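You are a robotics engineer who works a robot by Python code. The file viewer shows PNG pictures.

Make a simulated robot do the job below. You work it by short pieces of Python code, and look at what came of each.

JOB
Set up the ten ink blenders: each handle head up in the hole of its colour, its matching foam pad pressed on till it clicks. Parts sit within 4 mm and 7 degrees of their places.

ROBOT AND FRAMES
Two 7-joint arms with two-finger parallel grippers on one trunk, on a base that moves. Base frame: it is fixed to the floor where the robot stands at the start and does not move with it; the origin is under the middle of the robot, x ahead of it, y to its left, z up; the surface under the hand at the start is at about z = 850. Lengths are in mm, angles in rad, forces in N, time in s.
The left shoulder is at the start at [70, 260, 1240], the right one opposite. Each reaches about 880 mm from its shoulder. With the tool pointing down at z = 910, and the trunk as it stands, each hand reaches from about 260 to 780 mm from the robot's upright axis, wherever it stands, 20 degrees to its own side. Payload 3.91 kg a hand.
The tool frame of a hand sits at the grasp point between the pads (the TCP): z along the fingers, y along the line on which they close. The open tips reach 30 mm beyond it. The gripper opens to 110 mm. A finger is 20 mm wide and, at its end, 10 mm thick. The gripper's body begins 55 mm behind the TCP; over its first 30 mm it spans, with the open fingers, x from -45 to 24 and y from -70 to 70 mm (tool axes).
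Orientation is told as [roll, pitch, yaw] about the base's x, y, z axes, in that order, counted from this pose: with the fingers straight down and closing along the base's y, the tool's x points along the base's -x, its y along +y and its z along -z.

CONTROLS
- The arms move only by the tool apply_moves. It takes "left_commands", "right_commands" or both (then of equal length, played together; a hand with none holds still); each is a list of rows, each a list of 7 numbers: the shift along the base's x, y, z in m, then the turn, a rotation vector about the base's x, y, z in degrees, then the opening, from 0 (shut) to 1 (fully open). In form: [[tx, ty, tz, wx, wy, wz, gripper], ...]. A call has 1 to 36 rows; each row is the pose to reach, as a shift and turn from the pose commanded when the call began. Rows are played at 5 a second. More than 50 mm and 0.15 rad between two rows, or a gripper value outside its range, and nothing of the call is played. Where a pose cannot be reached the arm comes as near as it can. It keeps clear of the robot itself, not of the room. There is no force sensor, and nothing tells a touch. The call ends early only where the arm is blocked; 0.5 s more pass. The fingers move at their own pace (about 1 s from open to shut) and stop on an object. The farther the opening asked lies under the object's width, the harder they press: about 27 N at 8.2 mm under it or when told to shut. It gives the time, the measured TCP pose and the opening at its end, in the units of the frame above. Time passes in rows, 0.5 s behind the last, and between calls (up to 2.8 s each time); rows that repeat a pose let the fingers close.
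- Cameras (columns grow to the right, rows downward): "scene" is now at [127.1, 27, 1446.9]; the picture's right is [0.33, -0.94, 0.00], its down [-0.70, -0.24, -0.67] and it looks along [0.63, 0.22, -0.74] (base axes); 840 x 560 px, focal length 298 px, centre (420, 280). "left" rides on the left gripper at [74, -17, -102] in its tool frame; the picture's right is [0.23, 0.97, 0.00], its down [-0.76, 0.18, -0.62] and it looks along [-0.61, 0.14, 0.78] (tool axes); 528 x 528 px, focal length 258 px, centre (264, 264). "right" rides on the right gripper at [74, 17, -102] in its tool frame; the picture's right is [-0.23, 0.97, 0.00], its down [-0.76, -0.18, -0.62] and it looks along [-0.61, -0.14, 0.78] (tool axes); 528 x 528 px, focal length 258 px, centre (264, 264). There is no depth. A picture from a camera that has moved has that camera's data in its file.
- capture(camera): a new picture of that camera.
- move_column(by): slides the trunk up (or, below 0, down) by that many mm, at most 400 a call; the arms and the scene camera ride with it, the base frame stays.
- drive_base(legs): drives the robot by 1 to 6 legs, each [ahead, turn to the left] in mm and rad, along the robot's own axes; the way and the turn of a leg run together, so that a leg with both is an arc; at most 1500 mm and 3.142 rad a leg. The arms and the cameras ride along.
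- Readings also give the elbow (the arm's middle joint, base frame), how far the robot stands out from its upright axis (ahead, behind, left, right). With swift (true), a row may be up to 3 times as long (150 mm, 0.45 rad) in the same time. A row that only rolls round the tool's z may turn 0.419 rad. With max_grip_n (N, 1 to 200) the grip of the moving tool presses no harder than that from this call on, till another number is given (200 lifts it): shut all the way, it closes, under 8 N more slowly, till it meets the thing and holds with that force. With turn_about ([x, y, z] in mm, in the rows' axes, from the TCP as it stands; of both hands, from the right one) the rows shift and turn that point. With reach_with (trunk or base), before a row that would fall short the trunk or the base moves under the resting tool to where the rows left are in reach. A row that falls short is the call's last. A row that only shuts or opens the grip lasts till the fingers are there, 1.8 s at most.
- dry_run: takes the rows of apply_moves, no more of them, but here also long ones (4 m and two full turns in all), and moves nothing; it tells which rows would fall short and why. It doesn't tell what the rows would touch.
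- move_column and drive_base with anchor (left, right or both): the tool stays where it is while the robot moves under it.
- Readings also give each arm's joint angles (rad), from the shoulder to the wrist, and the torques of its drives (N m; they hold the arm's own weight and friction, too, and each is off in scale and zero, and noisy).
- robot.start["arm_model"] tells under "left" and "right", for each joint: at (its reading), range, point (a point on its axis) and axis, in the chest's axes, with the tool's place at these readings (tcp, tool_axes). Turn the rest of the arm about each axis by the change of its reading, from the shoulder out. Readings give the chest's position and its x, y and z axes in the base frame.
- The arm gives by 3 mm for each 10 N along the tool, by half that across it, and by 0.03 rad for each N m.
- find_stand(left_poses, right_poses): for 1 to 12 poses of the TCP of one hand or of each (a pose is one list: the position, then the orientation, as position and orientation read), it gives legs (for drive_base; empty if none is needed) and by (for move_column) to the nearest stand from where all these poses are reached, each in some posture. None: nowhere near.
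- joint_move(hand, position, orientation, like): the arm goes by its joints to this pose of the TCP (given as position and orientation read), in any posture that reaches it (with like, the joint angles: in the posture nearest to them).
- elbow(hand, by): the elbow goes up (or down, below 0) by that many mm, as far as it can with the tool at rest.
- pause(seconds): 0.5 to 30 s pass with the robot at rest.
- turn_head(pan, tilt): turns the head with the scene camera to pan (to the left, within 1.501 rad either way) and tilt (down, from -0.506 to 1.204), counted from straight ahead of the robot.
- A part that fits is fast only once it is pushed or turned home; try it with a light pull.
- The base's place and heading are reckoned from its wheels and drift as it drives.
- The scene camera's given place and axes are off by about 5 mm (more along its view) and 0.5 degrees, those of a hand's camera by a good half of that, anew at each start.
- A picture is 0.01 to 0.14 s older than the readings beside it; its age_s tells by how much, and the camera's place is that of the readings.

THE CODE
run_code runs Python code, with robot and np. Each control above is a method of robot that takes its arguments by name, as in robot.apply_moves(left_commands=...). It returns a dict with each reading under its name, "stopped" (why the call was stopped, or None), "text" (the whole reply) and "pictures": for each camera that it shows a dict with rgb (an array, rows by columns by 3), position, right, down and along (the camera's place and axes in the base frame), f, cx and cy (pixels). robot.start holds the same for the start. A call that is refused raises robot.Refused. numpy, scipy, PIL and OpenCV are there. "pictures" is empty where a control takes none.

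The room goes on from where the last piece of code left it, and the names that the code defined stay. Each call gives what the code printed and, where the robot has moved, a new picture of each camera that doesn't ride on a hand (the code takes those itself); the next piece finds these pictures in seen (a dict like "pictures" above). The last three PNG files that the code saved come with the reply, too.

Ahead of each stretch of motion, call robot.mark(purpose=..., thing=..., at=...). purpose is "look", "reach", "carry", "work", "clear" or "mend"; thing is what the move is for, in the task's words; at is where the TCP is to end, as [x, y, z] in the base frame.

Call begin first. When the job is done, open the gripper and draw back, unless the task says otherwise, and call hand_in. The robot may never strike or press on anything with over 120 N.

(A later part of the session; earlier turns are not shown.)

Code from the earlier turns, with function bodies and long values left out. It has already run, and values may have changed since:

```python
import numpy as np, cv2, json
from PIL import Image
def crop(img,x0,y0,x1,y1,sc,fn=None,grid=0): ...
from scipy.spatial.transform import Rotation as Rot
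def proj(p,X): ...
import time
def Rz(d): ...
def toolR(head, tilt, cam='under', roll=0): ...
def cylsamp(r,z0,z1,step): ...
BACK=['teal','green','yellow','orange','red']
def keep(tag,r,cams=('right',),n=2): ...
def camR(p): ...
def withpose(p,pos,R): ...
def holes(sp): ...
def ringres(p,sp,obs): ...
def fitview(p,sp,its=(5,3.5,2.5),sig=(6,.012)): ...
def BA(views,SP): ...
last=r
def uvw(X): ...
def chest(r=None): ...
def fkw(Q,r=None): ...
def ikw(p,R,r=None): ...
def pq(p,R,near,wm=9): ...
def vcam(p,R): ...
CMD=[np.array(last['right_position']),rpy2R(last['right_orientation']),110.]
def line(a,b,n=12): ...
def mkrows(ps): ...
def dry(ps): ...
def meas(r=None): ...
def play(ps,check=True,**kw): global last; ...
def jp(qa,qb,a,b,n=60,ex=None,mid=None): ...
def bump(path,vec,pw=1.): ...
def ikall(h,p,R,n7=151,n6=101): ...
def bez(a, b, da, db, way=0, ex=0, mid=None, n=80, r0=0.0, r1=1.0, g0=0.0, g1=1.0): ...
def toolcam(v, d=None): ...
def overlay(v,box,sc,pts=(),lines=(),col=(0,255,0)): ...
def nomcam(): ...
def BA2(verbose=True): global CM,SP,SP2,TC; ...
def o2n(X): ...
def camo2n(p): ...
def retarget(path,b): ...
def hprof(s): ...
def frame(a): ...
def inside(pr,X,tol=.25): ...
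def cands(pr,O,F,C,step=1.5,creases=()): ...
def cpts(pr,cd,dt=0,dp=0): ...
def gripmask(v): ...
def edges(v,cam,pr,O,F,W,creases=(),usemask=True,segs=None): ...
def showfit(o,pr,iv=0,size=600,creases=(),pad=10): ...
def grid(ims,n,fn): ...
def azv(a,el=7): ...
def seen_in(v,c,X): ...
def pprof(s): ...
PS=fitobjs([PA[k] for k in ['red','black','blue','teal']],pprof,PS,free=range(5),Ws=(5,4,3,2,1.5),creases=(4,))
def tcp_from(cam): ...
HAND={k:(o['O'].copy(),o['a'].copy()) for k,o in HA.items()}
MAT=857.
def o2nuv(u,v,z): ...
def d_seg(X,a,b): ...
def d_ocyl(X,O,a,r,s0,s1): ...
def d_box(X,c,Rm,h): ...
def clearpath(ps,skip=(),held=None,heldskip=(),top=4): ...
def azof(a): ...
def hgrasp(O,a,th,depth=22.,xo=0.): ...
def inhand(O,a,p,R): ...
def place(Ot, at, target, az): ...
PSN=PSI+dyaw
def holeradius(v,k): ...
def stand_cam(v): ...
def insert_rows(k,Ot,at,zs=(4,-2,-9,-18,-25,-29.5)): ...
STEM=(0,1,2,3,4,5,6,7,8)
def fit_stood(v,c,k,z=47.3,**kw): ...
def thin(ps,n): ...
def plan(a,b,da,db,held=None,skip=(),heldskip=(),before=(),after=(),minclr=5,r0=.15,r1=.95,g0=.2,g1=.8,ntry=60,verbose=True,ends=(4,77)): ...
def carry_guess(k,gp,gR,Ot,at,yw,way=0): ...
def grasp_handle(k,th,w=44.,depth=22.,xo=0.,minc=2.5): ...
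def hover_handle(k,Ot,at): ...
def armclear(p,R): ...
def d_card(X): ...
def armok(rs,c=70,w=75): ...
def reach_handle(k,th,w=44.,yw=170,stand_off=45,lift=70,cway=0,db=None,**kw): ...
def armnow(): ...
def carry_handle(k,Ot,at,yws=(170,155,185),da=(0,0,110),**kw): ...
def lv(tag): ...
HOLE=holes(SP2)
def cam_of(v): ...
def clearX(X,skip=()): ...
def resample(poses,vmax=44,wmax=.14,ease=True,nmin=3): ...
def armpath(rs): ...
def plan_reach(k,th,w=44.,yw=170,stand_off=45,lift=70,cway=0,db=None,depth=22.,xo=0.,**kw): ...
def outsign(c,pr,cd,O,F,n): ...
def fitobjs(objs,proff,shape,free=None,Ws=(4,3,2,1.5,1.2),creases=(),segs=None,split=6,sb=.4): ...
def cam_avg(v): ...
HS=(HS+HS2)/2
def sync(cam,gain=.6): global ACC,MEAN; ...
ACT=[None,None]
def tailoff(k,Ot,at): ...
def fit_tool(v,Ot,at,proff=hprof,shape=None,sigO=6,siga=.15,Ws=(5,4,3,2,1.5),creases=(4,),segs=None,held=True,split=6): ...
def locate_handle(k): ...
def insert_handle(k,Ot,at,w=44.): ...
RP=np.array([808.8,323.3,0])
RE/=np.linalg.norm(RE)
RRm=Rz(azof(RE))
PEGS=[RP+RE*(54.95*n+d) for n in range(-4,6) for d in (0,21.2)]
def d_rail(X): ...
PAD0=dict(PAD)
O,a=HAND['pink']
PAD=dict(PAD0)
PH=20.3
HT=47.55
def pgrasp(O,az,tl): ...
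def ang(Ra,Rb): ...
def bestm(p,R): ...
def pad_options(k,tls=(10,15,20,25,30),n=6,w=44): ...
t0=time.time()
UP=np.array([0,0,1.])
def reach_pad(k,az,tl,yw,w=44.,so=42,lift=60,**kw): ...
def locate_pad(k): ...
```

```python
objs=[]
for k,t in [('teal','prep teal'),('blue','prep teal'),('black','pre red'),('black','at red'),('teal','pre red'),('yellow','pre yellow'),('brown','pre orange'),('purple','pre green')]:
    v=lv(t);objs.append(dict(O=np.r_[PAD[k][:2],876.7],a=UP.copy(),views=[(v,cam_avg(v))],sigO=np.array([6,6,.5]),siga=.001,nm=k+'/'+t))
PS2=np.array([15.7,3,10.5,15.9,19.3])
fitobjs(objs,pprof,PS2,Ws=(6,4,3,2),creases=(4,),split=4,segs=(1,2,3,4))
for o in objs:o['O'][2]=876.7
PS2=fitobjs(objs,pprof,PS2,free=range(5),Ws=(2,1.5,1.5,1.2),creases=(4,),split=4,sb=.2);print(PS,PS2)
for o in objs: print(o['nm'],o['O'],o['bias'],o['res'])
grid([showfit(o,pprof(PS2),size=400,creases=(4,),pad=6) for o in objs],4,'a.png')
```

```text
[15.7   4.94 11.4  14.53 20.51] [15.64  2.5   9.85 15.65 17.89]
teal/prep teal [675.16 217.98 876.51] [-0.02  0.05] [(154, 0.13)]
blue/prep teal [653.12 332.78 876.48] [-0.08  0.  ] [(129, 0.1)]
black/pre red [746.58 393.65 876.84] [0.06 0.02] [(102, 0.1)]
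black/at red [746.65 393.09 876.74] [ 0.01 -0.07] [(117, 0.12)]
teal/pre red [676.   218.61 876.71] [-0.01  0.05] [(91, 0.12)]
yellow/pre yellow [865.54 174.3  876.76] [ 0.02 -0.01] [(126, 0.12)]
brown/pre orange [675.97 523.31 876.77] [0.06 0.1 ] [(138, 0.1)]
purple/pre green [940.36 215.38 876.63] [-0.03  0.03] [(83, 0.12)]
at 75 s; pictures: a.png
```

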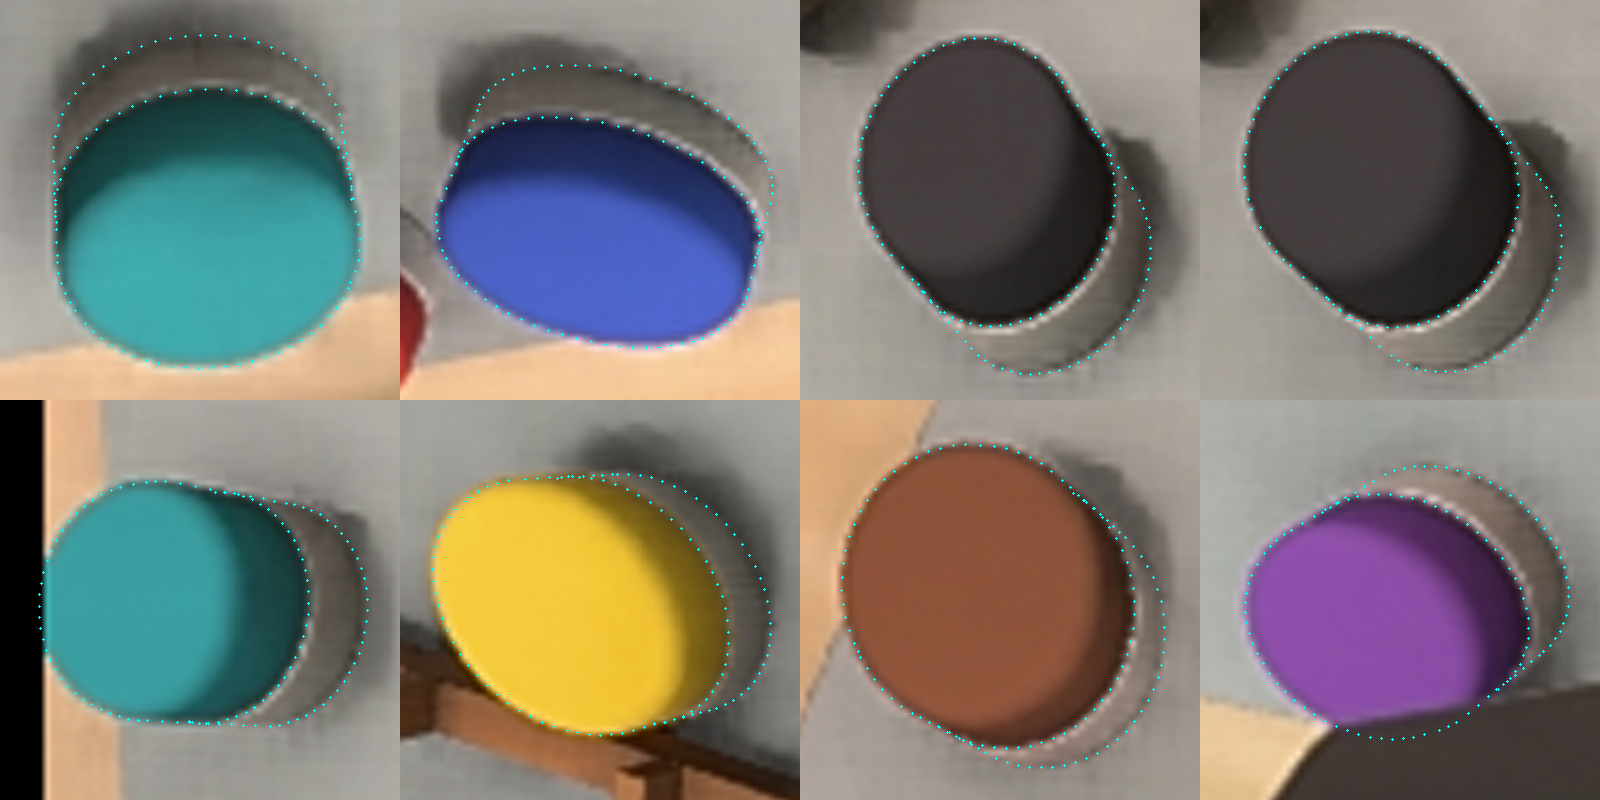

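```python
PS=PS2.copy();PH=17.9;PZ=875.3
for k in PAD: PAD[k][2]=PZ
PPTS=cylsamp(15.7,-PH,0,6)
def pgrasp(O,az,tl):
    R=toolR(az,tl);xo=2.*(tl>24);d=min(7.,(6.5-(10-xo)*np.sin(np.radians(abs(tl))))/np.cos(np.radians(tl)))
    return O-[0,0,8.]-R@np.array([xo,0,30-d]),R
def locate_pad(k,v=None):
    v=v or keep('prep '+k,last)['right'];c=cam_avg(v);O=PAD[k]
    o=dict(O=np.r_[O[:2],PZ],a=UP.copy(),views=[(v,c)],sigO=np.array([6,6,.4]),siga=.001)
    fitobjs([o],pprof,PS,Ws=(7,5,4,3,2,1.5),creases=(4,),split=4,sb=.2)
    print(k,o['O'],'moved',o['O']-O,o['res'],o['bias']);PAD[k]=o['O'].copy()
    grid([showfit(o,pprof(PS),size=600,creases=(4,),pad=25),np.array(crop(v['rgb'],64,0,464,400,1.5))],2,'a.png');return c
def fit_pad_tool(v,Ot,at,siga=.01):
    q=withpose(v,TC['position'],camR(TC));o=dict(O=Ot.copy(),a=at.copy(),views=[(v,q)],sigO=np.array([1.5,.25,1.5]),siga=siga);o['O'][1]=-.1
    fitobjs([o],pprof,PS,Ws=(5,4,3,2,1.5),creases=(4,),split=4,sb=.2)
    print('pad in tool',o['O'],'angle',round(np.degrees(np.arctan2(-o['a'][0],-o['a'][2])),2),o['a'][1].round(3),o['res'],o['bias']);return o
def grasp_pad(k,az,tl,w=44.):
    gp,gR=pgrasp(PAD[k],az,tl);Ot,at=inhand(PAD[k],UP,gp,gR)
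    ln=line(tuple(CMD),(gp,gR,w),20);rs=[ln[i] for i in (5,12,18,20)]
    cl=clearpath(ln[::2]);print('approach',cl)
    if cl[0][1]<2: raise RuntimeError('tight')
    robot.mark(purpose='reach',thing=k+' foam pad',at=gp.tolist());play(rs+[(gp,gR,0.)])
    v=keep('heldp '+k,last)['right'];p,R=tcp_from(cam_avg(v));Og,ag=inhand(PAD[k],UP,p,R);print('planned',Ot,'by readings',Og)
    o=fit_pad_tool(v,(Ot+Og)/2,ag);Image.fromarray(showfit(o,pprof(PS),size=600,creases=(4,),pad=25)).save('b.png')
    if not 27<last['right_grip_width']<33 or np.linalg.norm(o['O']-Ot)>3.5 or o['res'][0][1]>.3: raise RuntimeError('check grasp')
    del PAD[k];return o['O'].copy(),o['a'].copy()
def carry_pad(k,Ot,at,yws,da=(0,0,120),gap=16,**kw):
    held=PPTS@frame(at).T+Ot
    for yw in yws:
        hp,hR=place(Ot,at,HOLE[k]+[0,0,HT+PH+gap],PSN+yw)
        cl=clearpath(line((hp,hR,42),(hp-[0,0,gap],hR,42),3),('H'+k,))
        if cl[0][1]<4: print(yw,cl);continue
        try: rs=plan(tuple(CMD),(hp,hR,0.),np.array(da),np.array([0,0,45]),held,after=[(hp-[0,0,gap+8],hR,0)],r0=.12,minclr=7,**kw)
        except RuntimeError: continue
        print('yaw',yw,'end clearance',cl)
        if not armok(rs): continue
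        robot.mark(purpose='carry',thing=k+' foam pad',at=(hp-[0,0,gap]).tolist());play(rs);return
    raise RuntimeError('no carry')
def padmask(v,O,a):
    q=withpose(v,TC['position'],camR(TC));m=gripmask(v).copy();cv2.fillConvexPoly(m,cv2.convexHull(proj(q,PPTS@frame(a).T+O).round().astype(np.int32)),1)
    return cv2.dilate(m,np.ones((5,5),np.uint8))
def fit_head(v,c,k,mask=True,z=HT,sz=.4):
    o=dict(O=HOLE[k]+[0,0,z],a=UP.copy(),views=[(v,c)],sigO=np.array([1.5,1.5,sz]),siga=.02,mask=mask)
    fitobjs([o],hprof,HS,Ws=(5,4,3,2,1.5),creases=(4,),segs=STEM,sb=.25);print(k,'head',o['O']-HOLE[k],np.degrees(o['a'][:2]),o['res'],o['bias']);return o
def hover_pad(k,Ot,at):
    v=keep('hoverp '+k,last)['right'];o=fit_pad_tool(v,Ot,at);c=stand_cam(v);sync(c);p,R=ACT
    h=fit_head(v,c,k,padmask(v,o['O'],o['a']))
    for nm,(O,a) in [('mat',(Ot,at)),('hover',(o['O'],o['a']))]: print(nm,'pad bottom - head',p+R@(O-a*PH)-h['O'],'tilt',np.degrees((R@a)[:2]))
    grid([showfit(o,pprof(PS),size=500,creases=(4,),pad=25),showfit(h,hprof(HS),size=500,creases=(4,),pad=5),np.array(crop(v['rgb'],64,0,464,400,1.25))],3,'a.png')
    a=at+o['a'];return (Ot+o['O'])/2,a/np.linalg.norm(a),h
locate_pad('teal',lv('prep teal'))
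Ot,at=grasp_pad('teal',-165,20)
carry_pad('teal',Ot,at,(180,170),da=(15,0,130))
Ot,at,h=hover_pad('teal',Ot,at)
```

```text
teal [674.24 217.88 875.46] moved [-0.12 -0.04  0.16] [(155, 0.1)] [0.16 0.14]
approach [('f-mat', 4.0, 10), ('f-Pteal', 6.0, 8), ('f-Hbrown', 37.2, 1), ('b-Hbrown', 47.8, 10)]
t=77.6 rows=5 stop=None pos=[681.8 220.2 892.4] err=[-1.26 -0.05 -0.17] rot=[ 0.05 -0.17  0.1 ] w=30.7 q=[ 0.75  1.36 -1.71  1.54 -0.73  0.2  -0.32] chest=1421.2
planned [-2.74  0.   19.21] by readings [-1.76  0.21 18.92]
pad in tool [-2.6  -0.08 18.24] angle 19.43 -0.001 [(90, 0.12)] [ 0.05 -0.14]
plan: try 1 rows 8 way 0 ex 0 mid None [('held-mat', 19.9, 0), ('held-Hteal', 20.0, 24), ('f-mat', 22.6, 0), ('f-Hteal', 23.6, 24)]
yaw 180 end clearance [('f-Hgreen', 11.7, 3), ('f-stand', 50.1, 3), ('f-Hyellow', 67.8, 3), ('f-mat', 82.9, 3)]
arm: card, wall, lowest [ 252  210 1090]
t=79.7 rows=8 stop=None pos=[620.   61.7 987.9] err=[-0.12 -1.46  0.39] rot=[ 0.05 -0.11 -0.16] w=30.7 q=[ 0.79  1.8  -1.98  2.09 -0.54 -0.01 -0.39] chest=1420.9
pad in tool [-2.56 -0.1  18.23] angle 19.28 -0.001 [(99, 0.06)] [ 0.01 -0.05]
rings [-0.98  0.97  0.24] [ 0.07  0.05 -0.1 ] 277 0.11
sync: off cmd [-0.87  1.04  0.57] dev from mean [-0.26  0.74 -0.04] [ 0.02 -0.13 -0.06]
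teal head [ 0.13  0.27 47.61] [-0.83  0.23] [(165, 0.15)] [0.01 0.13]
mat pad bottom - head [-0.93  0.79 16.49] tilt [-0.13 -0.02]
hover pad bottom - head [-0.94  0.79 16.48] tilt [0.01 0.05]
at 80 s; pictures: scene, b.png, a.png
```

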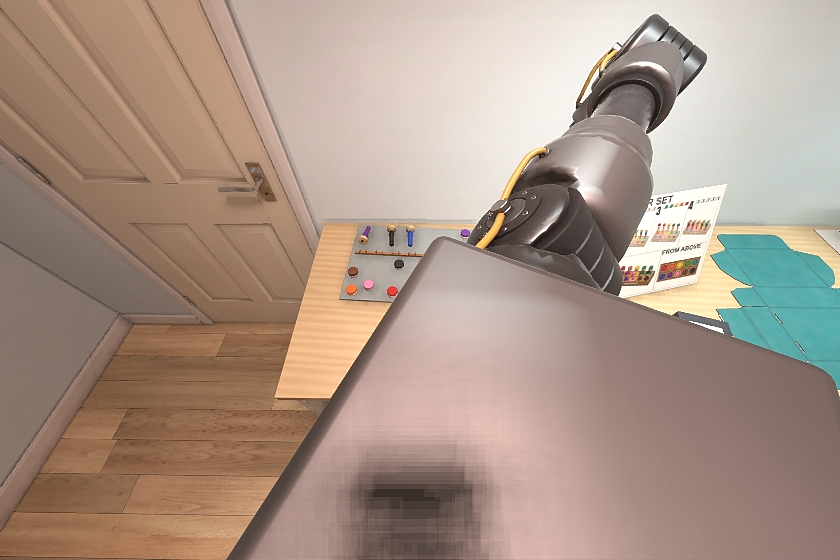

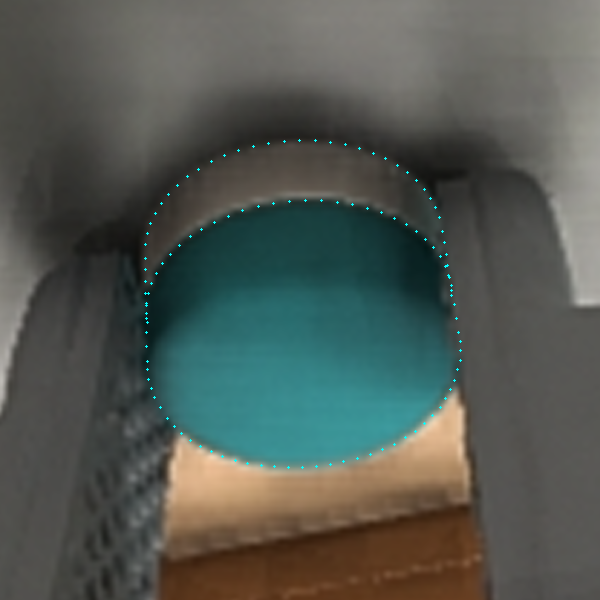

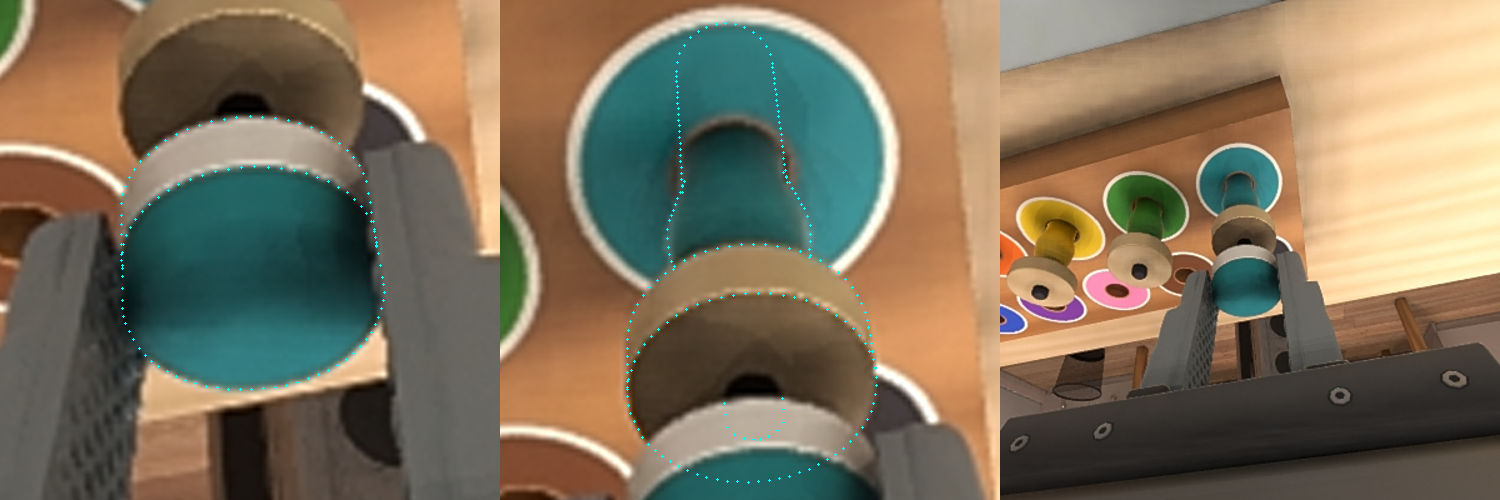

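```python
def pad_pose(H,Ot,at,gap,az=None):
    az=azof(CMD[1][:,2]) if az is None else az
    p,R=place(Ot,at,H+[0,0,PH+gap],az)
    if gap<0:
        z=R[:,2];C=.15*np.eye(3)+.15*np.outer(z,z);d=C@[0,0,-1.];d=d/-d[2]*(-gap);p=p+[d[0],d[1],0]
    return p,R,0.
def pad_state(k,Ot,at,H,tag,fn='a.png'):
    v=keep(tag+' '+k,last)['right'];o=fit_pad_tool(v,Ot,at,.02);c=stand_cam(v);v['obs_']=v.pop('obs');p,R=tcp_from(c)
    g=p+R@(o['O']-o['a']*PH)-H
    print('tcp-cmd',p-CMD[0],'pad bottom over the seated head',g,'tilt',np.degrees((R@o['a'])[:2]),'torques',last['right_joint torques'])
    im=np.array(crop(v['rgb'],205,135,320,275,6))
    if fn: Image.fromarray(im).save(fn)
    return v,c,o,g,im
H=h['O'].copy();H[2]=HOLE['teal'][2]+HT
print(last['right_joint torques'])
robot.mark(purpose='work',thing='teal foam pad',at=pad_pose(H,Ot,at,0)[0].tolist())
play([pad_pose(H,Ot,at,g) for g in (10,6,3,0,-2)])
v,c,o,g,im=pad_state('teal',Ot,at,H,'press')
```

```text
[0.46, 11.47, 1.01, 0.61, -0.12, 0.01, 0.04]
t=81.1 rows=5 stop=None pos=[620.3  63.4 971.6] err=[0.4  0.08 2.07] rot=[ 0.11 -0.19 -0.21] w=30.7 q=[ 0.78  1.75 -2.02  2.05 -0.48 -0.02 -0.39] chest=1420.9
pad in tool [-2.83 -0.15 18.65] angle 18.91 0.001 [(98, 0.11)] [-0.02 -0.19]
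rings [-0.94  1.29 -0.02] [-0.01  0.02 -0.04] 247 0.1
tcp-cmd [-0.54  0.4   2.23] pad bottom over the seated head [-1.27  0.31 -0.12] tilt [ 0.27 -0.03] torques [-0.28, 12.01, -0.32, 1.32, -0.29, 0.1, 0.02]
at 81 s; pictures: scene, a.png
```

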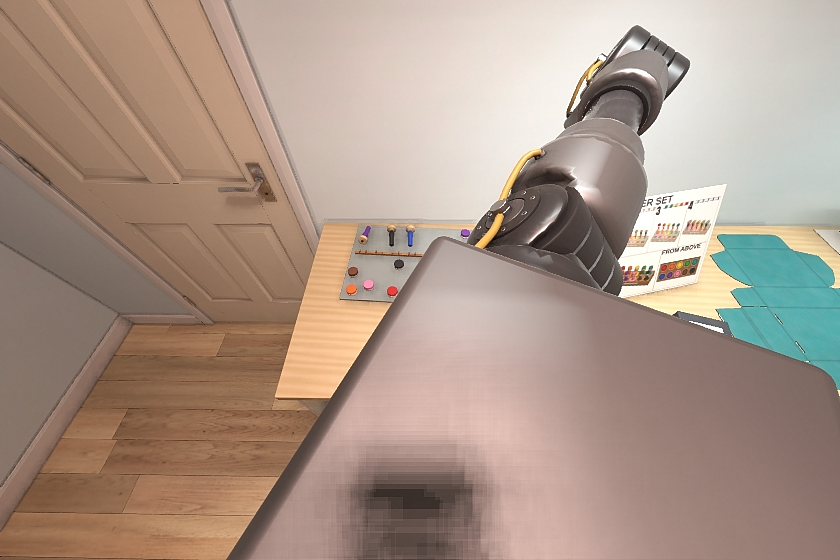

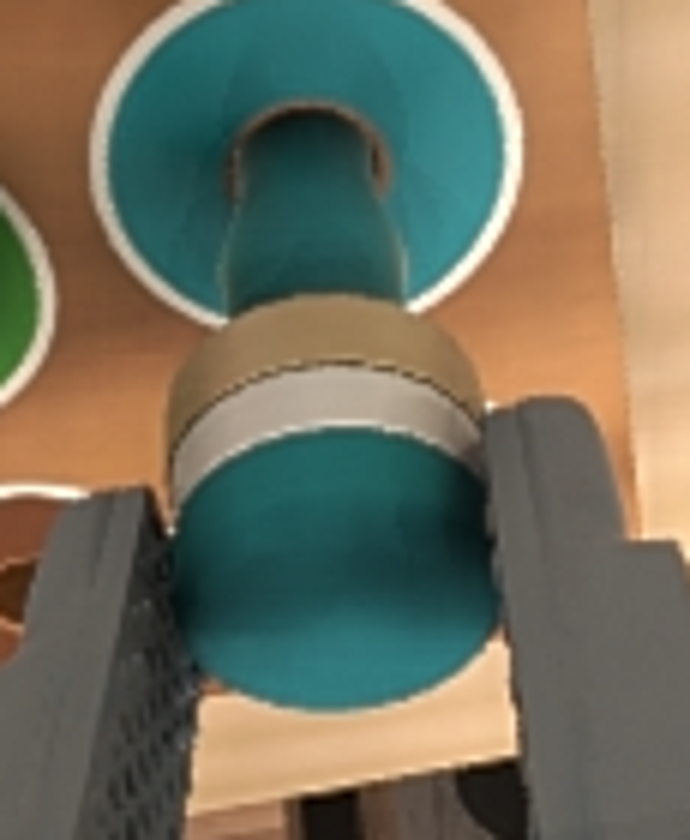

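```python
play([pad_pose(H,Ot,at,g) for g in (-4.5,-7,-7)])
v,c,o,g,im1=pad_state('teal',Ot,at,H,'press2',None)
play([pad_pose(H,Ot,at,g) for g in (-2,3,6)])
v,c,o,g,im2=pad_state('teal',Ot,at,H,'pull',None)
h=fit_head(v,c,'teal',padmask(v,o['O'],o['a']),z=HT+g[2]-1,sz=4)
grid([im1,im2],2,'a.png')
```

```text
t=82.0 rows=3 stop=None pos=[618.9  62.7 970.8] err=[-0.21 -0.4   6.27] rot=[ 0.03 -0.1  -0.19] w=30.7 q=[ 0.77  1.75 -2.02  2.05 -0.48 -0.01 -0.39] chest=1421.2
pad in tool [-3.08 -0.18 18.78] angle 19.83 -0.001 [(99, 0.14)] [-0.07 -0.17]
rings [-0.38  2.06  0.3 ] [ 0.11  0.03 -0.03] 246 0.09
tcp-cmd [-0.96  0.35  6.91] pad bottom over the seated head [-2.57 -0.01 -0.45] tilt [-0.51 -0.09] torques [0.5, 8.36, -1.45, -1.41, 0.09, -0.65, 0.07]
t=83.0 rows=3 stop=None pos=[620.8  63.2 978.3] err=[ 0.58 -0.21  0.77] rot=[ 0.03 -0.1  -0.19] w=30.7 q=[ 0.78  1.77 -2.    2.06 -0.51 -0.01 -0.39] chest=1420.1
pad in tool [-3.08 -0.17 18.78] angle 19.75 -0.001 [(98, 0.13)] [-0.06 -0.15]
rings [-1.06  0.37  0.13] [-0.03 -0.02 -0.04] 262 0.1
tcp-cmd [-0.82 -0.09  1.06] pad bottom over the seated head [-1.29 -0.17  6.7 ] tilt [-0.48 -0.06] torques [0.66, 12.54, 1.18, 0.64, -0.08, 0.04, 0.11]
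teal head [-0.46  0.09 54.8 ] [-2.2   0.02] [(93, 0.19)] [-0.16  0.02]
at 83 s; pictures: scene, a.png
```

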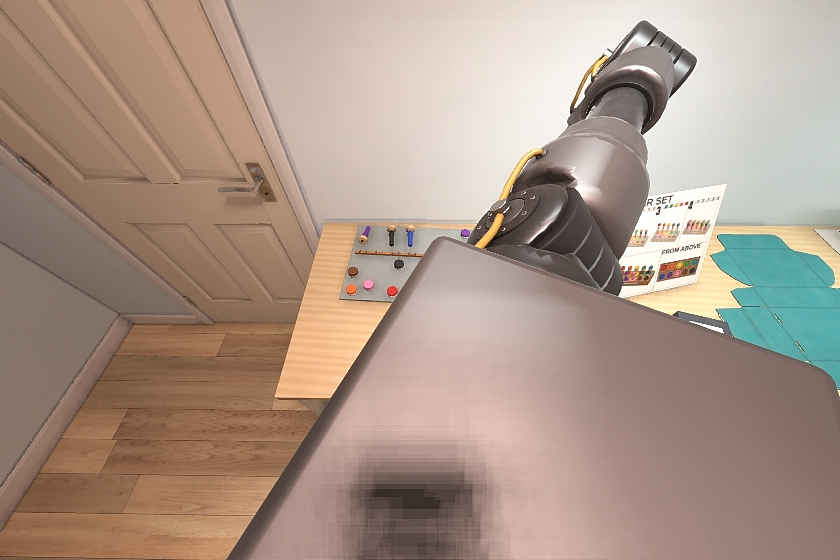

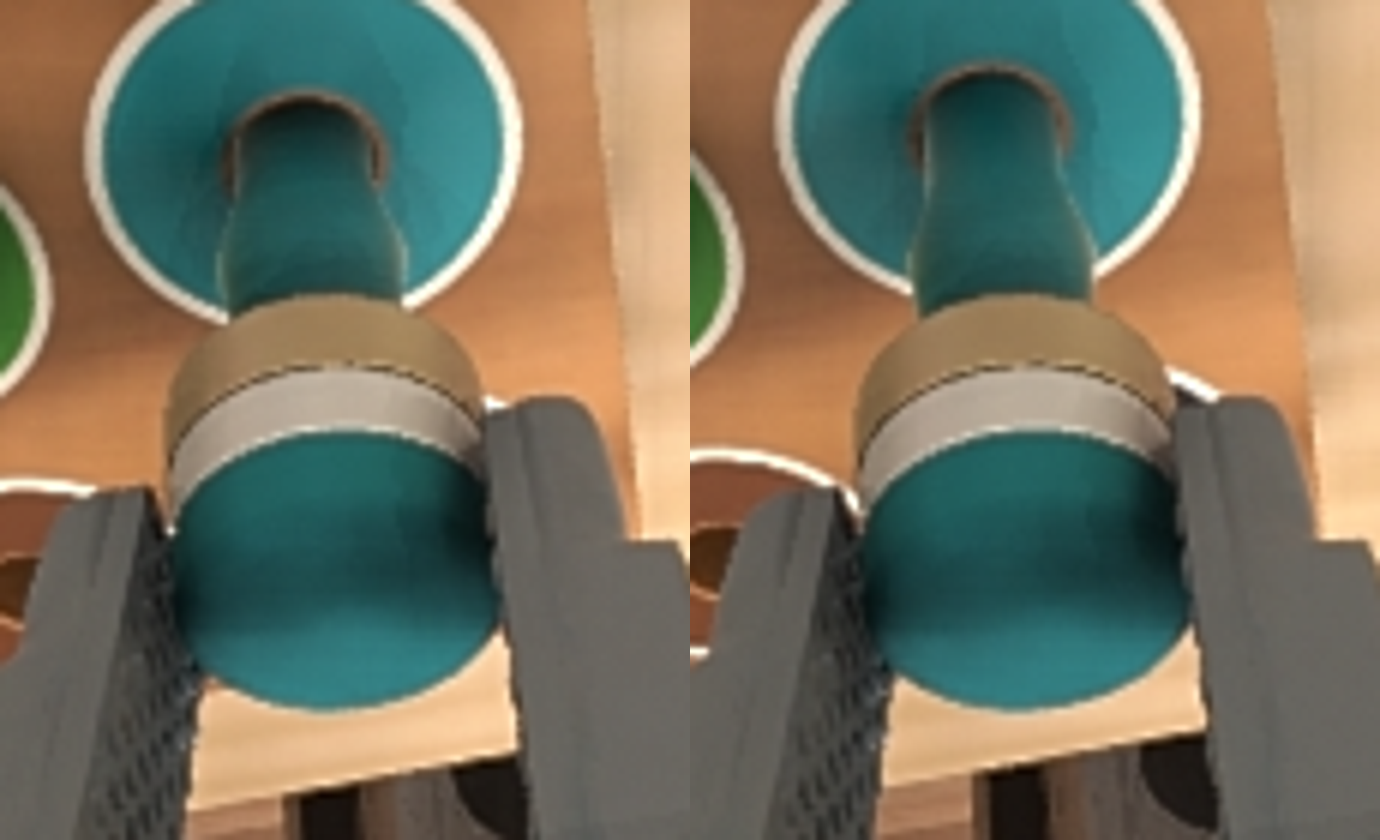

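```python
def pad_pose(H,Ot,at,gap,az=None):
    return (*place(Ot,at,H+[0,0,PH+gap],azof(CMD[1][:,2]) if az is None else az),0.)
def release_pad(k,Ot,at,w=42.):
    H=HOLE[k]+[0,0,HT];rs=[pad_pose(H,Ot,at,g) for g in (1.5,-1)]
    robot.mark(purpose='clear',thing=k+' foam pad',at=rs[-1][0].tolist());play(rs+[(rs[-1][0],rs[-1][1],w)])
    v=keep('relp '+k,last)['right'];c=stand_cam(v);v['obs_']=v.pop('obs')
    o=dict(O=H+[0,0,PH],a=UP.copy(),views=[(v,c)],sigO=np.array([2,2,1.]),siga=.015);fitobjs([o],pprof,PS,Ws=(5,4,3,2,1.5),creases=(4,),split=4,sb=.2)
    print(k,'pad top rests at',o['O']-H-[0,0,PH],np.degrees(o['a'][:2]),o['res']);PAD[k]=H+[0,0,PH];sync(c)
    Image.fromarray(showfit(o,pprof(PS),size=600,creases=(4,),pad=40)).save('b.png')
release_pad('teal',o['O'],o['a'])
opt=pad_options('green',tls=(15,20,25))
```

```text
t=84.2 rows=3 stop=None pos=[621.   63.  970.1] err=[ 0.15 -0.27 -0.71] rot=[-0.11  0.04 -0.17] w=41.8 q=[ 0.77  1.75 -2.01  2.04 -0.49  0.   -0.39] chest=1420.2
rings [ 0.05  0.12 -0.68] [ 0.02 -0.04 -0.11] 255 0.11
teal pad top rests at [1.33 0.12 0.37] [0.28 0.02] [(182, 0.14)]
sync: off cmd [-0.5  -0.25  1.04] dev from mean [-0.58  0.17  0.9 ] [-0.07  0.04 -0.08]
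(317, 20, 45, 140, 0.84, 0.34, ('b-wall', 25.4), ('f-Pteal', 9.2), 111)
(319, 25, 45, 140, 0.8, 0.39, ('f-Ppurple', 29.5), ('f-Pteal', 9.3), 111)
(327, 20, 45, 150, 0.84, 0.35, ('b-wall', 25.4), ('f-Pteal', 6.8), 121)
(332, 25, 45, 150, 0.8, 0.41, ('f-Ppurple', 29.5), ('f-Pteal', 6.3), 121)
(340, 20, 45, 160, 0.84, 0.36, ('b-wall', 25.4), ('f-Pteal', 6.5), 131)
(345, 25, 45, 160, 0.8, 0.42, ('f-Ppurple', 29.5), ('f-Pteal', 5.8), 131)
at 84 s; pictures: scene, b.png
```

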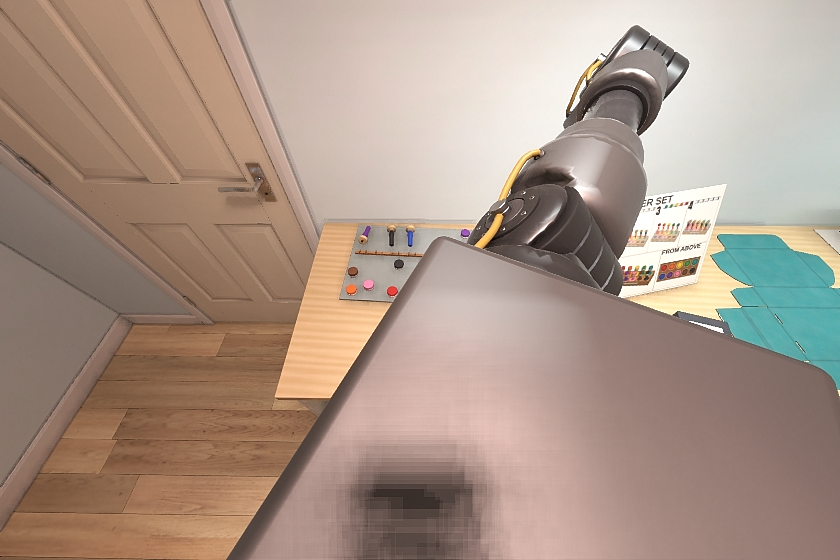

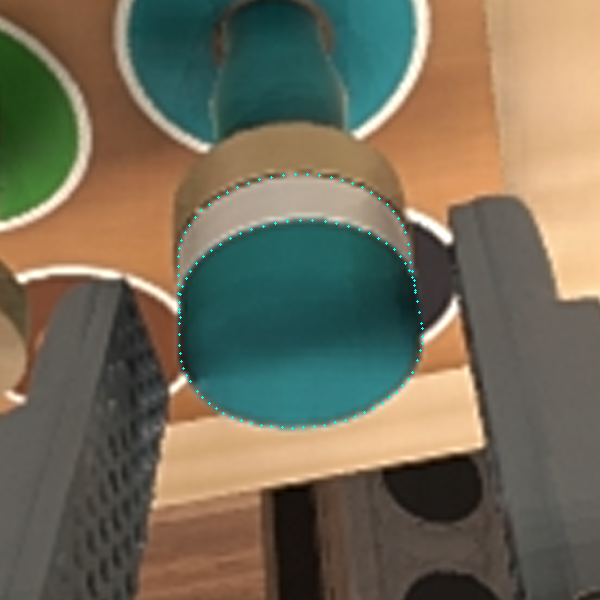

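```python
reach_pad('green',42,23,140)
c=locate_pad('green');sync(c);armnow()
```

```text
plan: try 1 rows 23 way 0 ex 0 mid None [('f-Pteal', 5.0, 0), ('f-Hteal', 17.8, 0), ('f-Hgreen', 21.3, 0), ('f-Pgreen', 38.1, 24)]
arm: card, wall, lowest [  94  162 1105]
t=89.5 rows=23 stop=None pos=[930.4 120.  929.6] err=[ 0.17 -1.67 -1.38] rot=[-0.25  0.35  0.02] w=42.8 q=[ 1.1   1.54 -2.58  1.24  0.21  0.07  2.28] chest=1420.0
green [949.   138.16 875.35] moved [-1.31 -1.6   0.05] [(156, 0.12)] [0.11 0.02]
sync: off cmd [ 0.08 -1.22 -1.35] dev from mean [-0.23 -0.98 -0.72] [-0.28  0.3  -0.02]
arm now: card 145.0 wall 162.0
at 89 s; pictures: scene, a.png
```

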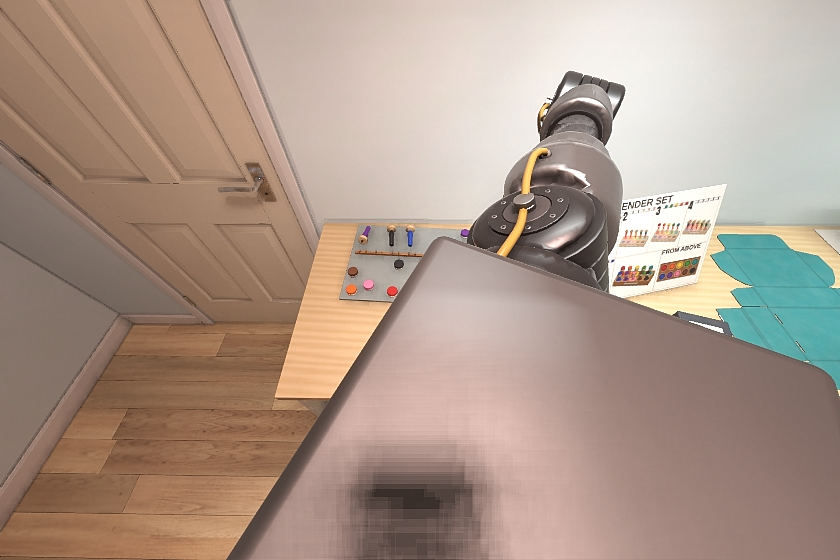

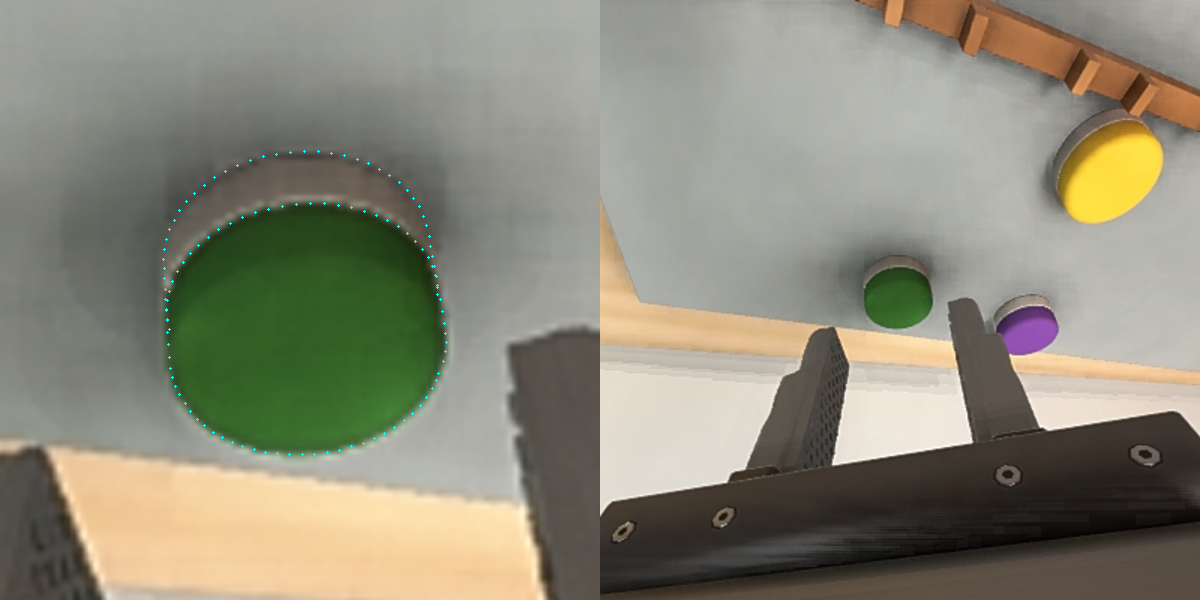

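```python
Ot,at=grasp_pad('green',42,23)
carry_pad('green',Ot,at,(140,135,150),da=(-30,0,120))
Ot,at,h=hover_pad('green',Ot,at)
```

```text
approach [('f-mat', 3.9, 10), ('f-Pgreen', 6.1, 8), ('f-Ppurple', 31.9, 10), ('b-wall', 34.5, 10)]
t=91.5 rows=5 stop=None pos=[941.1 131.4 893. ] err=[-0.01  0.34  0.63] rot=[-0.17 -0.12  0.02] w=30.9 q=[ 0.8   1.38 -2.49  1.04  0.37  0.07  2.49] chest=1418.8
planned [-3.13 -0.   19.82] by readings [-2.96 -0.24 20.92]
pad in tool [-4.34 -0.01 19.71] angle 22.67 -0.003 [(79, 0.1)] [ 0.05 -0.08]
plan: try 1 rows 18 way 0 ex 0 mid None [('held-mat', 18.2, 0), ('f-Pteal', 18.3, 24), ('held-Hgreen', 19.5, 24), ('f-mat', 21.1, 0)]
yaw 140 end clearance [('f-Pteal', 7.1, 3), ('f-Hteal', 14.7, 3), ('f-Hyellow', 17.9, 3), ('f-stand', 50.3, 3)]
arm: card, wall, lowest [ 101  157 1086]
t=95.5 rows=18 stop=None pos=[607.  111.6 989.7] err=[ 0.25 -0.21  2.01] rot=[ 0.2  -0.07  0.1 ] w=30.9 q=[ 0.46  1.77 -1.82  2.11 -0.12  0.04  0.25] chest=1421.6
pad in tool [-4.29 -0.08 19.83] angle 22.41 -0.003 [(99, 0.09)] [ 0.02 -0.09]
rings [0.13 0.94 0.13] [0.05 0.01 0.05] 212 0.13
sync: off cmd [-0.78  0.72  1.08] dev from mean [-0.81  0.11  0.57] [ 0.32 -0.02  0.12]
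green head [-0.2  -0.48 47.6 ] [-0.53  0.27] [(169, 0.16)] [0.02 0.14]
mat pad bottom - head [-0.59  1.37 17.04] tilt [-0.02 -0.32]
hover pad bottom - head [-0.63  1.48 16.92] tilt [ 0.21 -0.43]
at 96 s; pictures: scene, b.png, a.png
```

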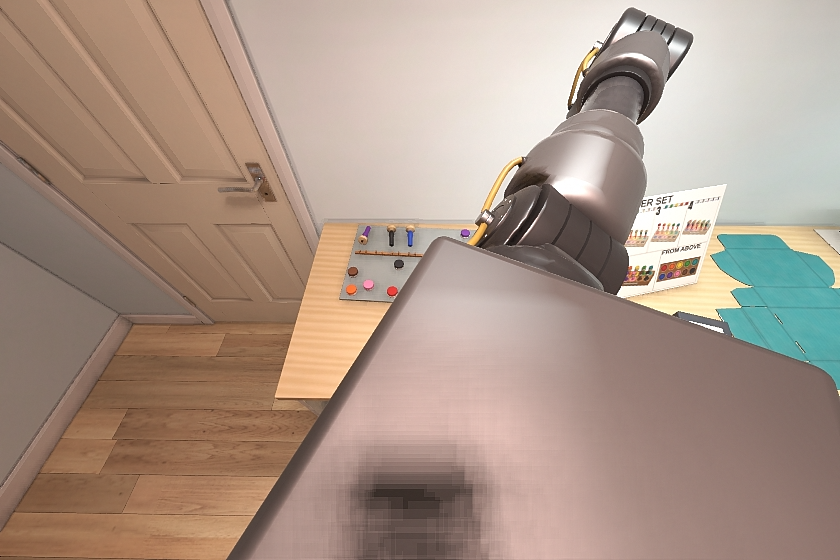

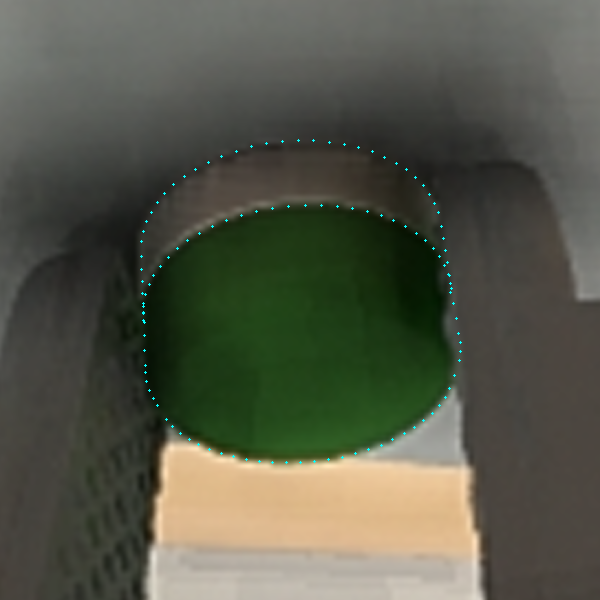

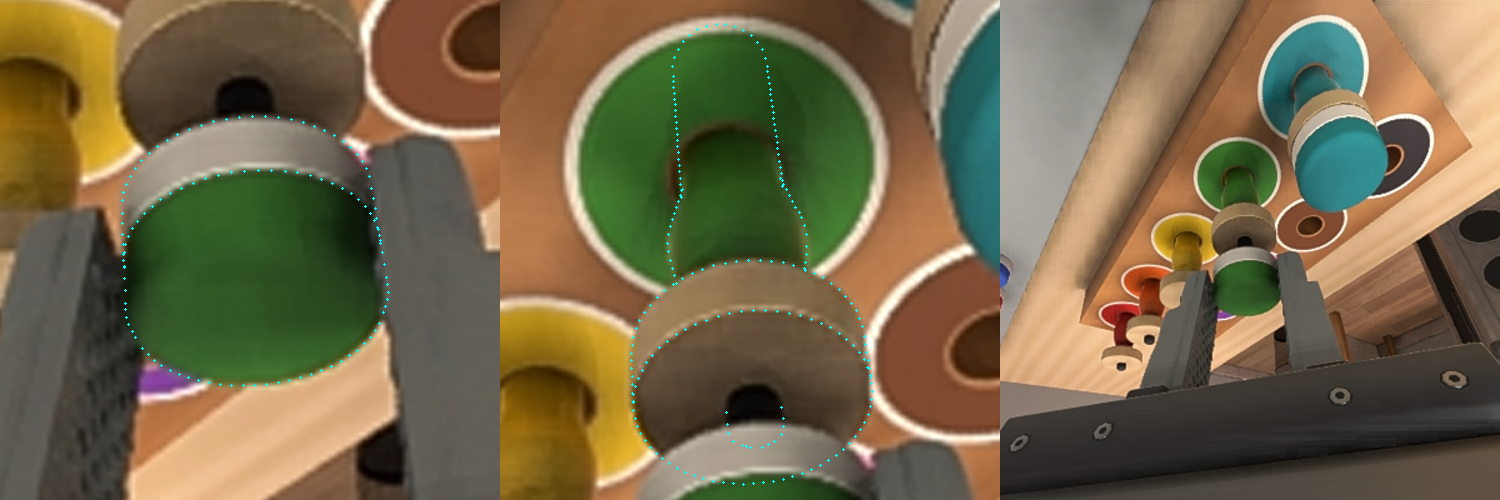

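```python
def press_pad(k,Ot,at,h):
    H=h['O'].copy();H[2]=HOLE[k][2]+HT
    robot.mark(purpose='work',thing=k+' foam pad',at=pad_pose(H,Ot,at,0)[0].tolist())
    play([pad_pose(H,Ot,at,g) for g in (10,6,3,-.5,-4,-7,-7)])
    v,c,o,g,im1=pad_state(k,Ot,at,H,'press',None)
    if g[2]>1.0:
        Image.fromarray(im1).save('a.png');raise RuntimeError('pad not flush')
    play([pad_pose(H,Ot,at,g) for g in (-1,3.5,5.5)])
    v,c,o,g,im2=pad_state(k,Ot,at,H,'pull',None)
    h2=fit_head(v,c,k,padmask(v,o['O'],o['a']),z=HT+g[2]-1,sz=4);grid([im1,im2],2,'a.png')
    q=tcp_from(c);gap=(q[0]+q[1]@(o['O']-o['a']*PH)-h2['O'])[2]
    d=np.abs(im1[250:420,220:440].astype(float)-im2[250:420,220:440]).mean()
    print('lifted',g[2].round(1),'gap to head',gap.round(2),'picture change at the joint',d.round(1))
    return o['O'],o['a'],(abs(gap)<1.3 and g[2]>3.5 and d<9)
Ot,at,ok=press_pad('green',Ot,at,h);print(ok)
```

```text
t=97.0 rows=7 stop=None pos=[606.  111.7 970.6] err=[-0.48  0.46  5.82] rot=[ 0.16  0.09 -0.18] w=30.9 q=[ 0.45  1.72 -1.84  2.06 -0.08  0.04  0.25] chest=1420.8
pad in tool [-4.81 -0.17 20.44] angle 22.59 -0.0 [(99, 0.12)] [-0.05 -0.2 ]
rings [0.53 0.52 0.52] [ 0.07 -0.01 -0.04] 198 0.11
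tcp-cmd [-0.99  0.37  6.74] pad bottom over the seated head [-1.61  0.97 -0.65] tilt [ 0.01 -0.33] torques [0.54, 11.25, -0.69, -2.66, -0.26, -0.97, 0.1]
t=98.1 rows=3 stop=None pos=[608.7 112.4 976.9] err=[ 2.22  1.16 -0.38] rot=[-0.13 -0.15 -0.23] w=30.9 q=[ 0.45  1.74 -1.83  2.08 -0.1   0.03  0.26] chest=1420.0
pad in tool [-4.58 -0.1  20.22] angle 21.98 -0.002 [(100, 0.17)] [-0.01 -0.23]
rings [-0.    1.23  1.33] [ 0.06  0.02 -0.07] 206 0.11
tcp-cmd [0.27 0.53 0.36] pad bottom over the seated head [-0.15  0.79  5.51] tilt [ 0.35 -0.17] torques [2.67, 15.86, 0.43, 1.48, 0.18, 0.4, 0.11]
green head [ 0.04  0.04 53.53] [-0.82  0.31] [(88, 0.1)] [-0.03 -0.01]
lifted 5.5 gap to head -0.48 picture change at the joint 10.6
False
at 98 s; pictures: scene, a.png
```

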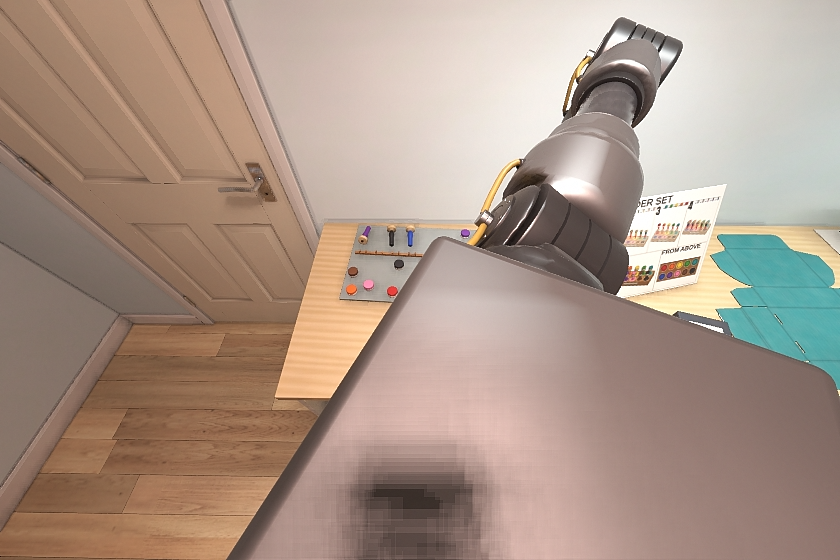

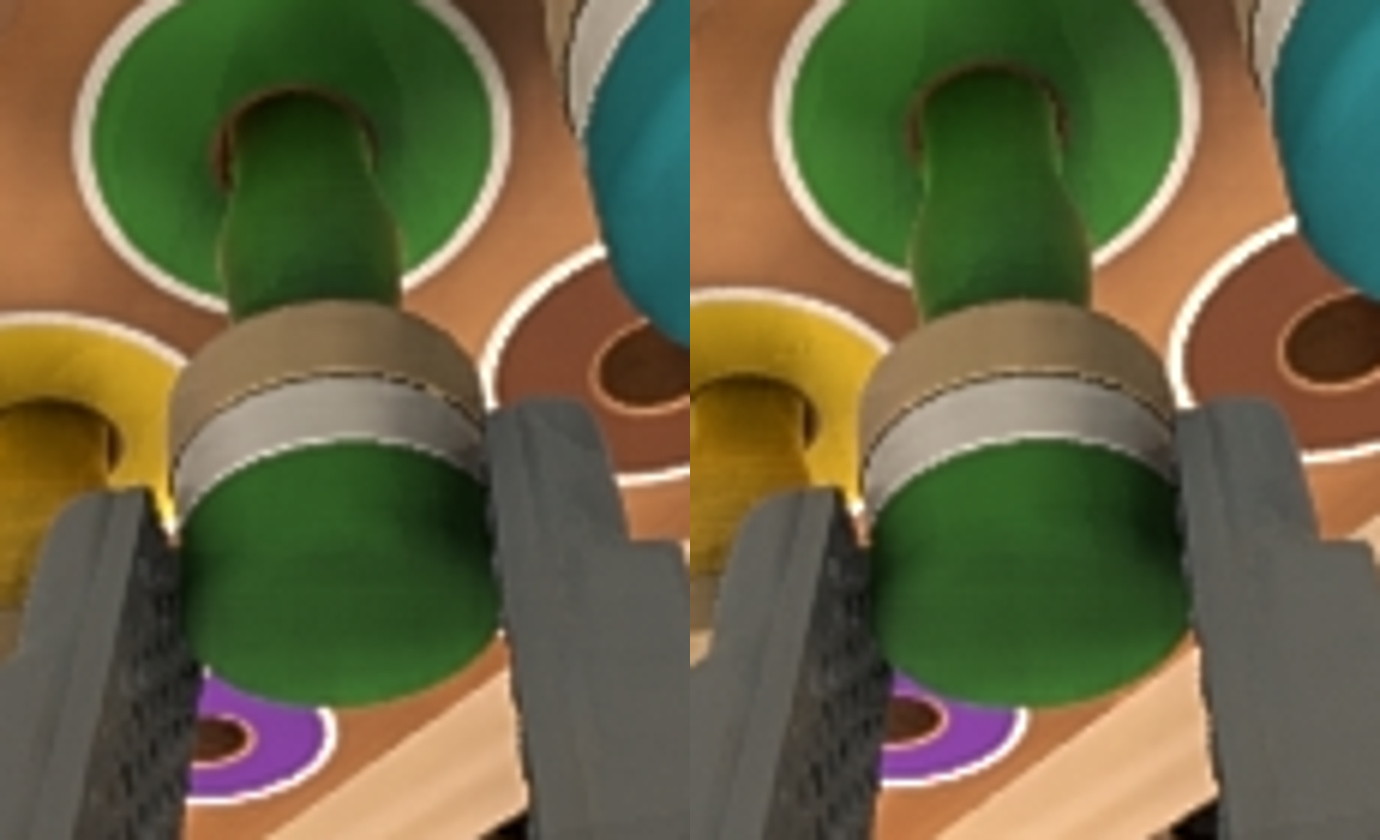

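```python
def press_pad(k,Ot,at,h):
    H=h['O'].copy();H[2]=HOLE[k][2]+HT
    robot.mark(purpose='work',thing=k+' foam pad',at=pad_pose(H,Ot,at,0)[0].tolist())
    play([pad_pose(H,Ot,at,g) for g in (10,6,3,-.5,-4,-7,-7)])
    v,c,o,g,im1=pad_state(k,Ot,at,H,'press',None)
    if g[2]>1.0:
        Image.fromarray(im1).save('a.png');raise RuntimeError('pad not flush')
    play([pad_pose(H,Ot,at,g) for g in (-1,3.5,5.5)])
    v,c,o,g,im2=pad_state(k,Ot,at,H,'pull',None)
    h2=fit_head(v,c,k,padmask(v,o['O'],o['a']),z=HT+g[2]-1,sz=4);grid([im1,im2],2,'a.png')
    q=tcp_from(c);gap=(q[0]+q[1]@(o['O']-o['a']*PH)-h2['O'])[2]
    cc=np.corrcoef(im1[280:430,270:390].astype(float).ravel(),im2[280:430,270:390].astype(float).ravel())[0,1]
    print('lifted',g[2].round(1),'gap to head',gap.round(2),'joint looks the same',cc.round(3))
    return o['O'],o['a'],(abs(gap)<1.3 and g[2]>3.5 and cc>.9)
release_pad('green',Ot,at)
PAD['yellow']=np.array([864.6,175.2,PZ])
opt=pad_options('yellow',tls=(15,20,25),n=8)
```

```text
t=99.2 rows=3 stop=None pos=[608.7 113.2 971.1] err=[ 1.83  1.64 -0.12] rot=[-0.16 -0.09 -0.  ] w=41.8 q=[ 0.45  1.73 -1.83  2.07 -0.1   0.02  0.26] chest=1420.0
rings [0.02 0.74 0.58] [ 0.07 -0.02 -0.1 ] 253 0.09
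green pad top rests at [ 1.13 -0.58  0.25] [ 0.23 -0.38] [(179, 0.16)]
sync: off cmd [0.29 0.14 0.67] dev from mean [-0.17  0.18  0.89] [-0.11 -0.1   0.04]
at 99 s; pictures: scene, b.png
```

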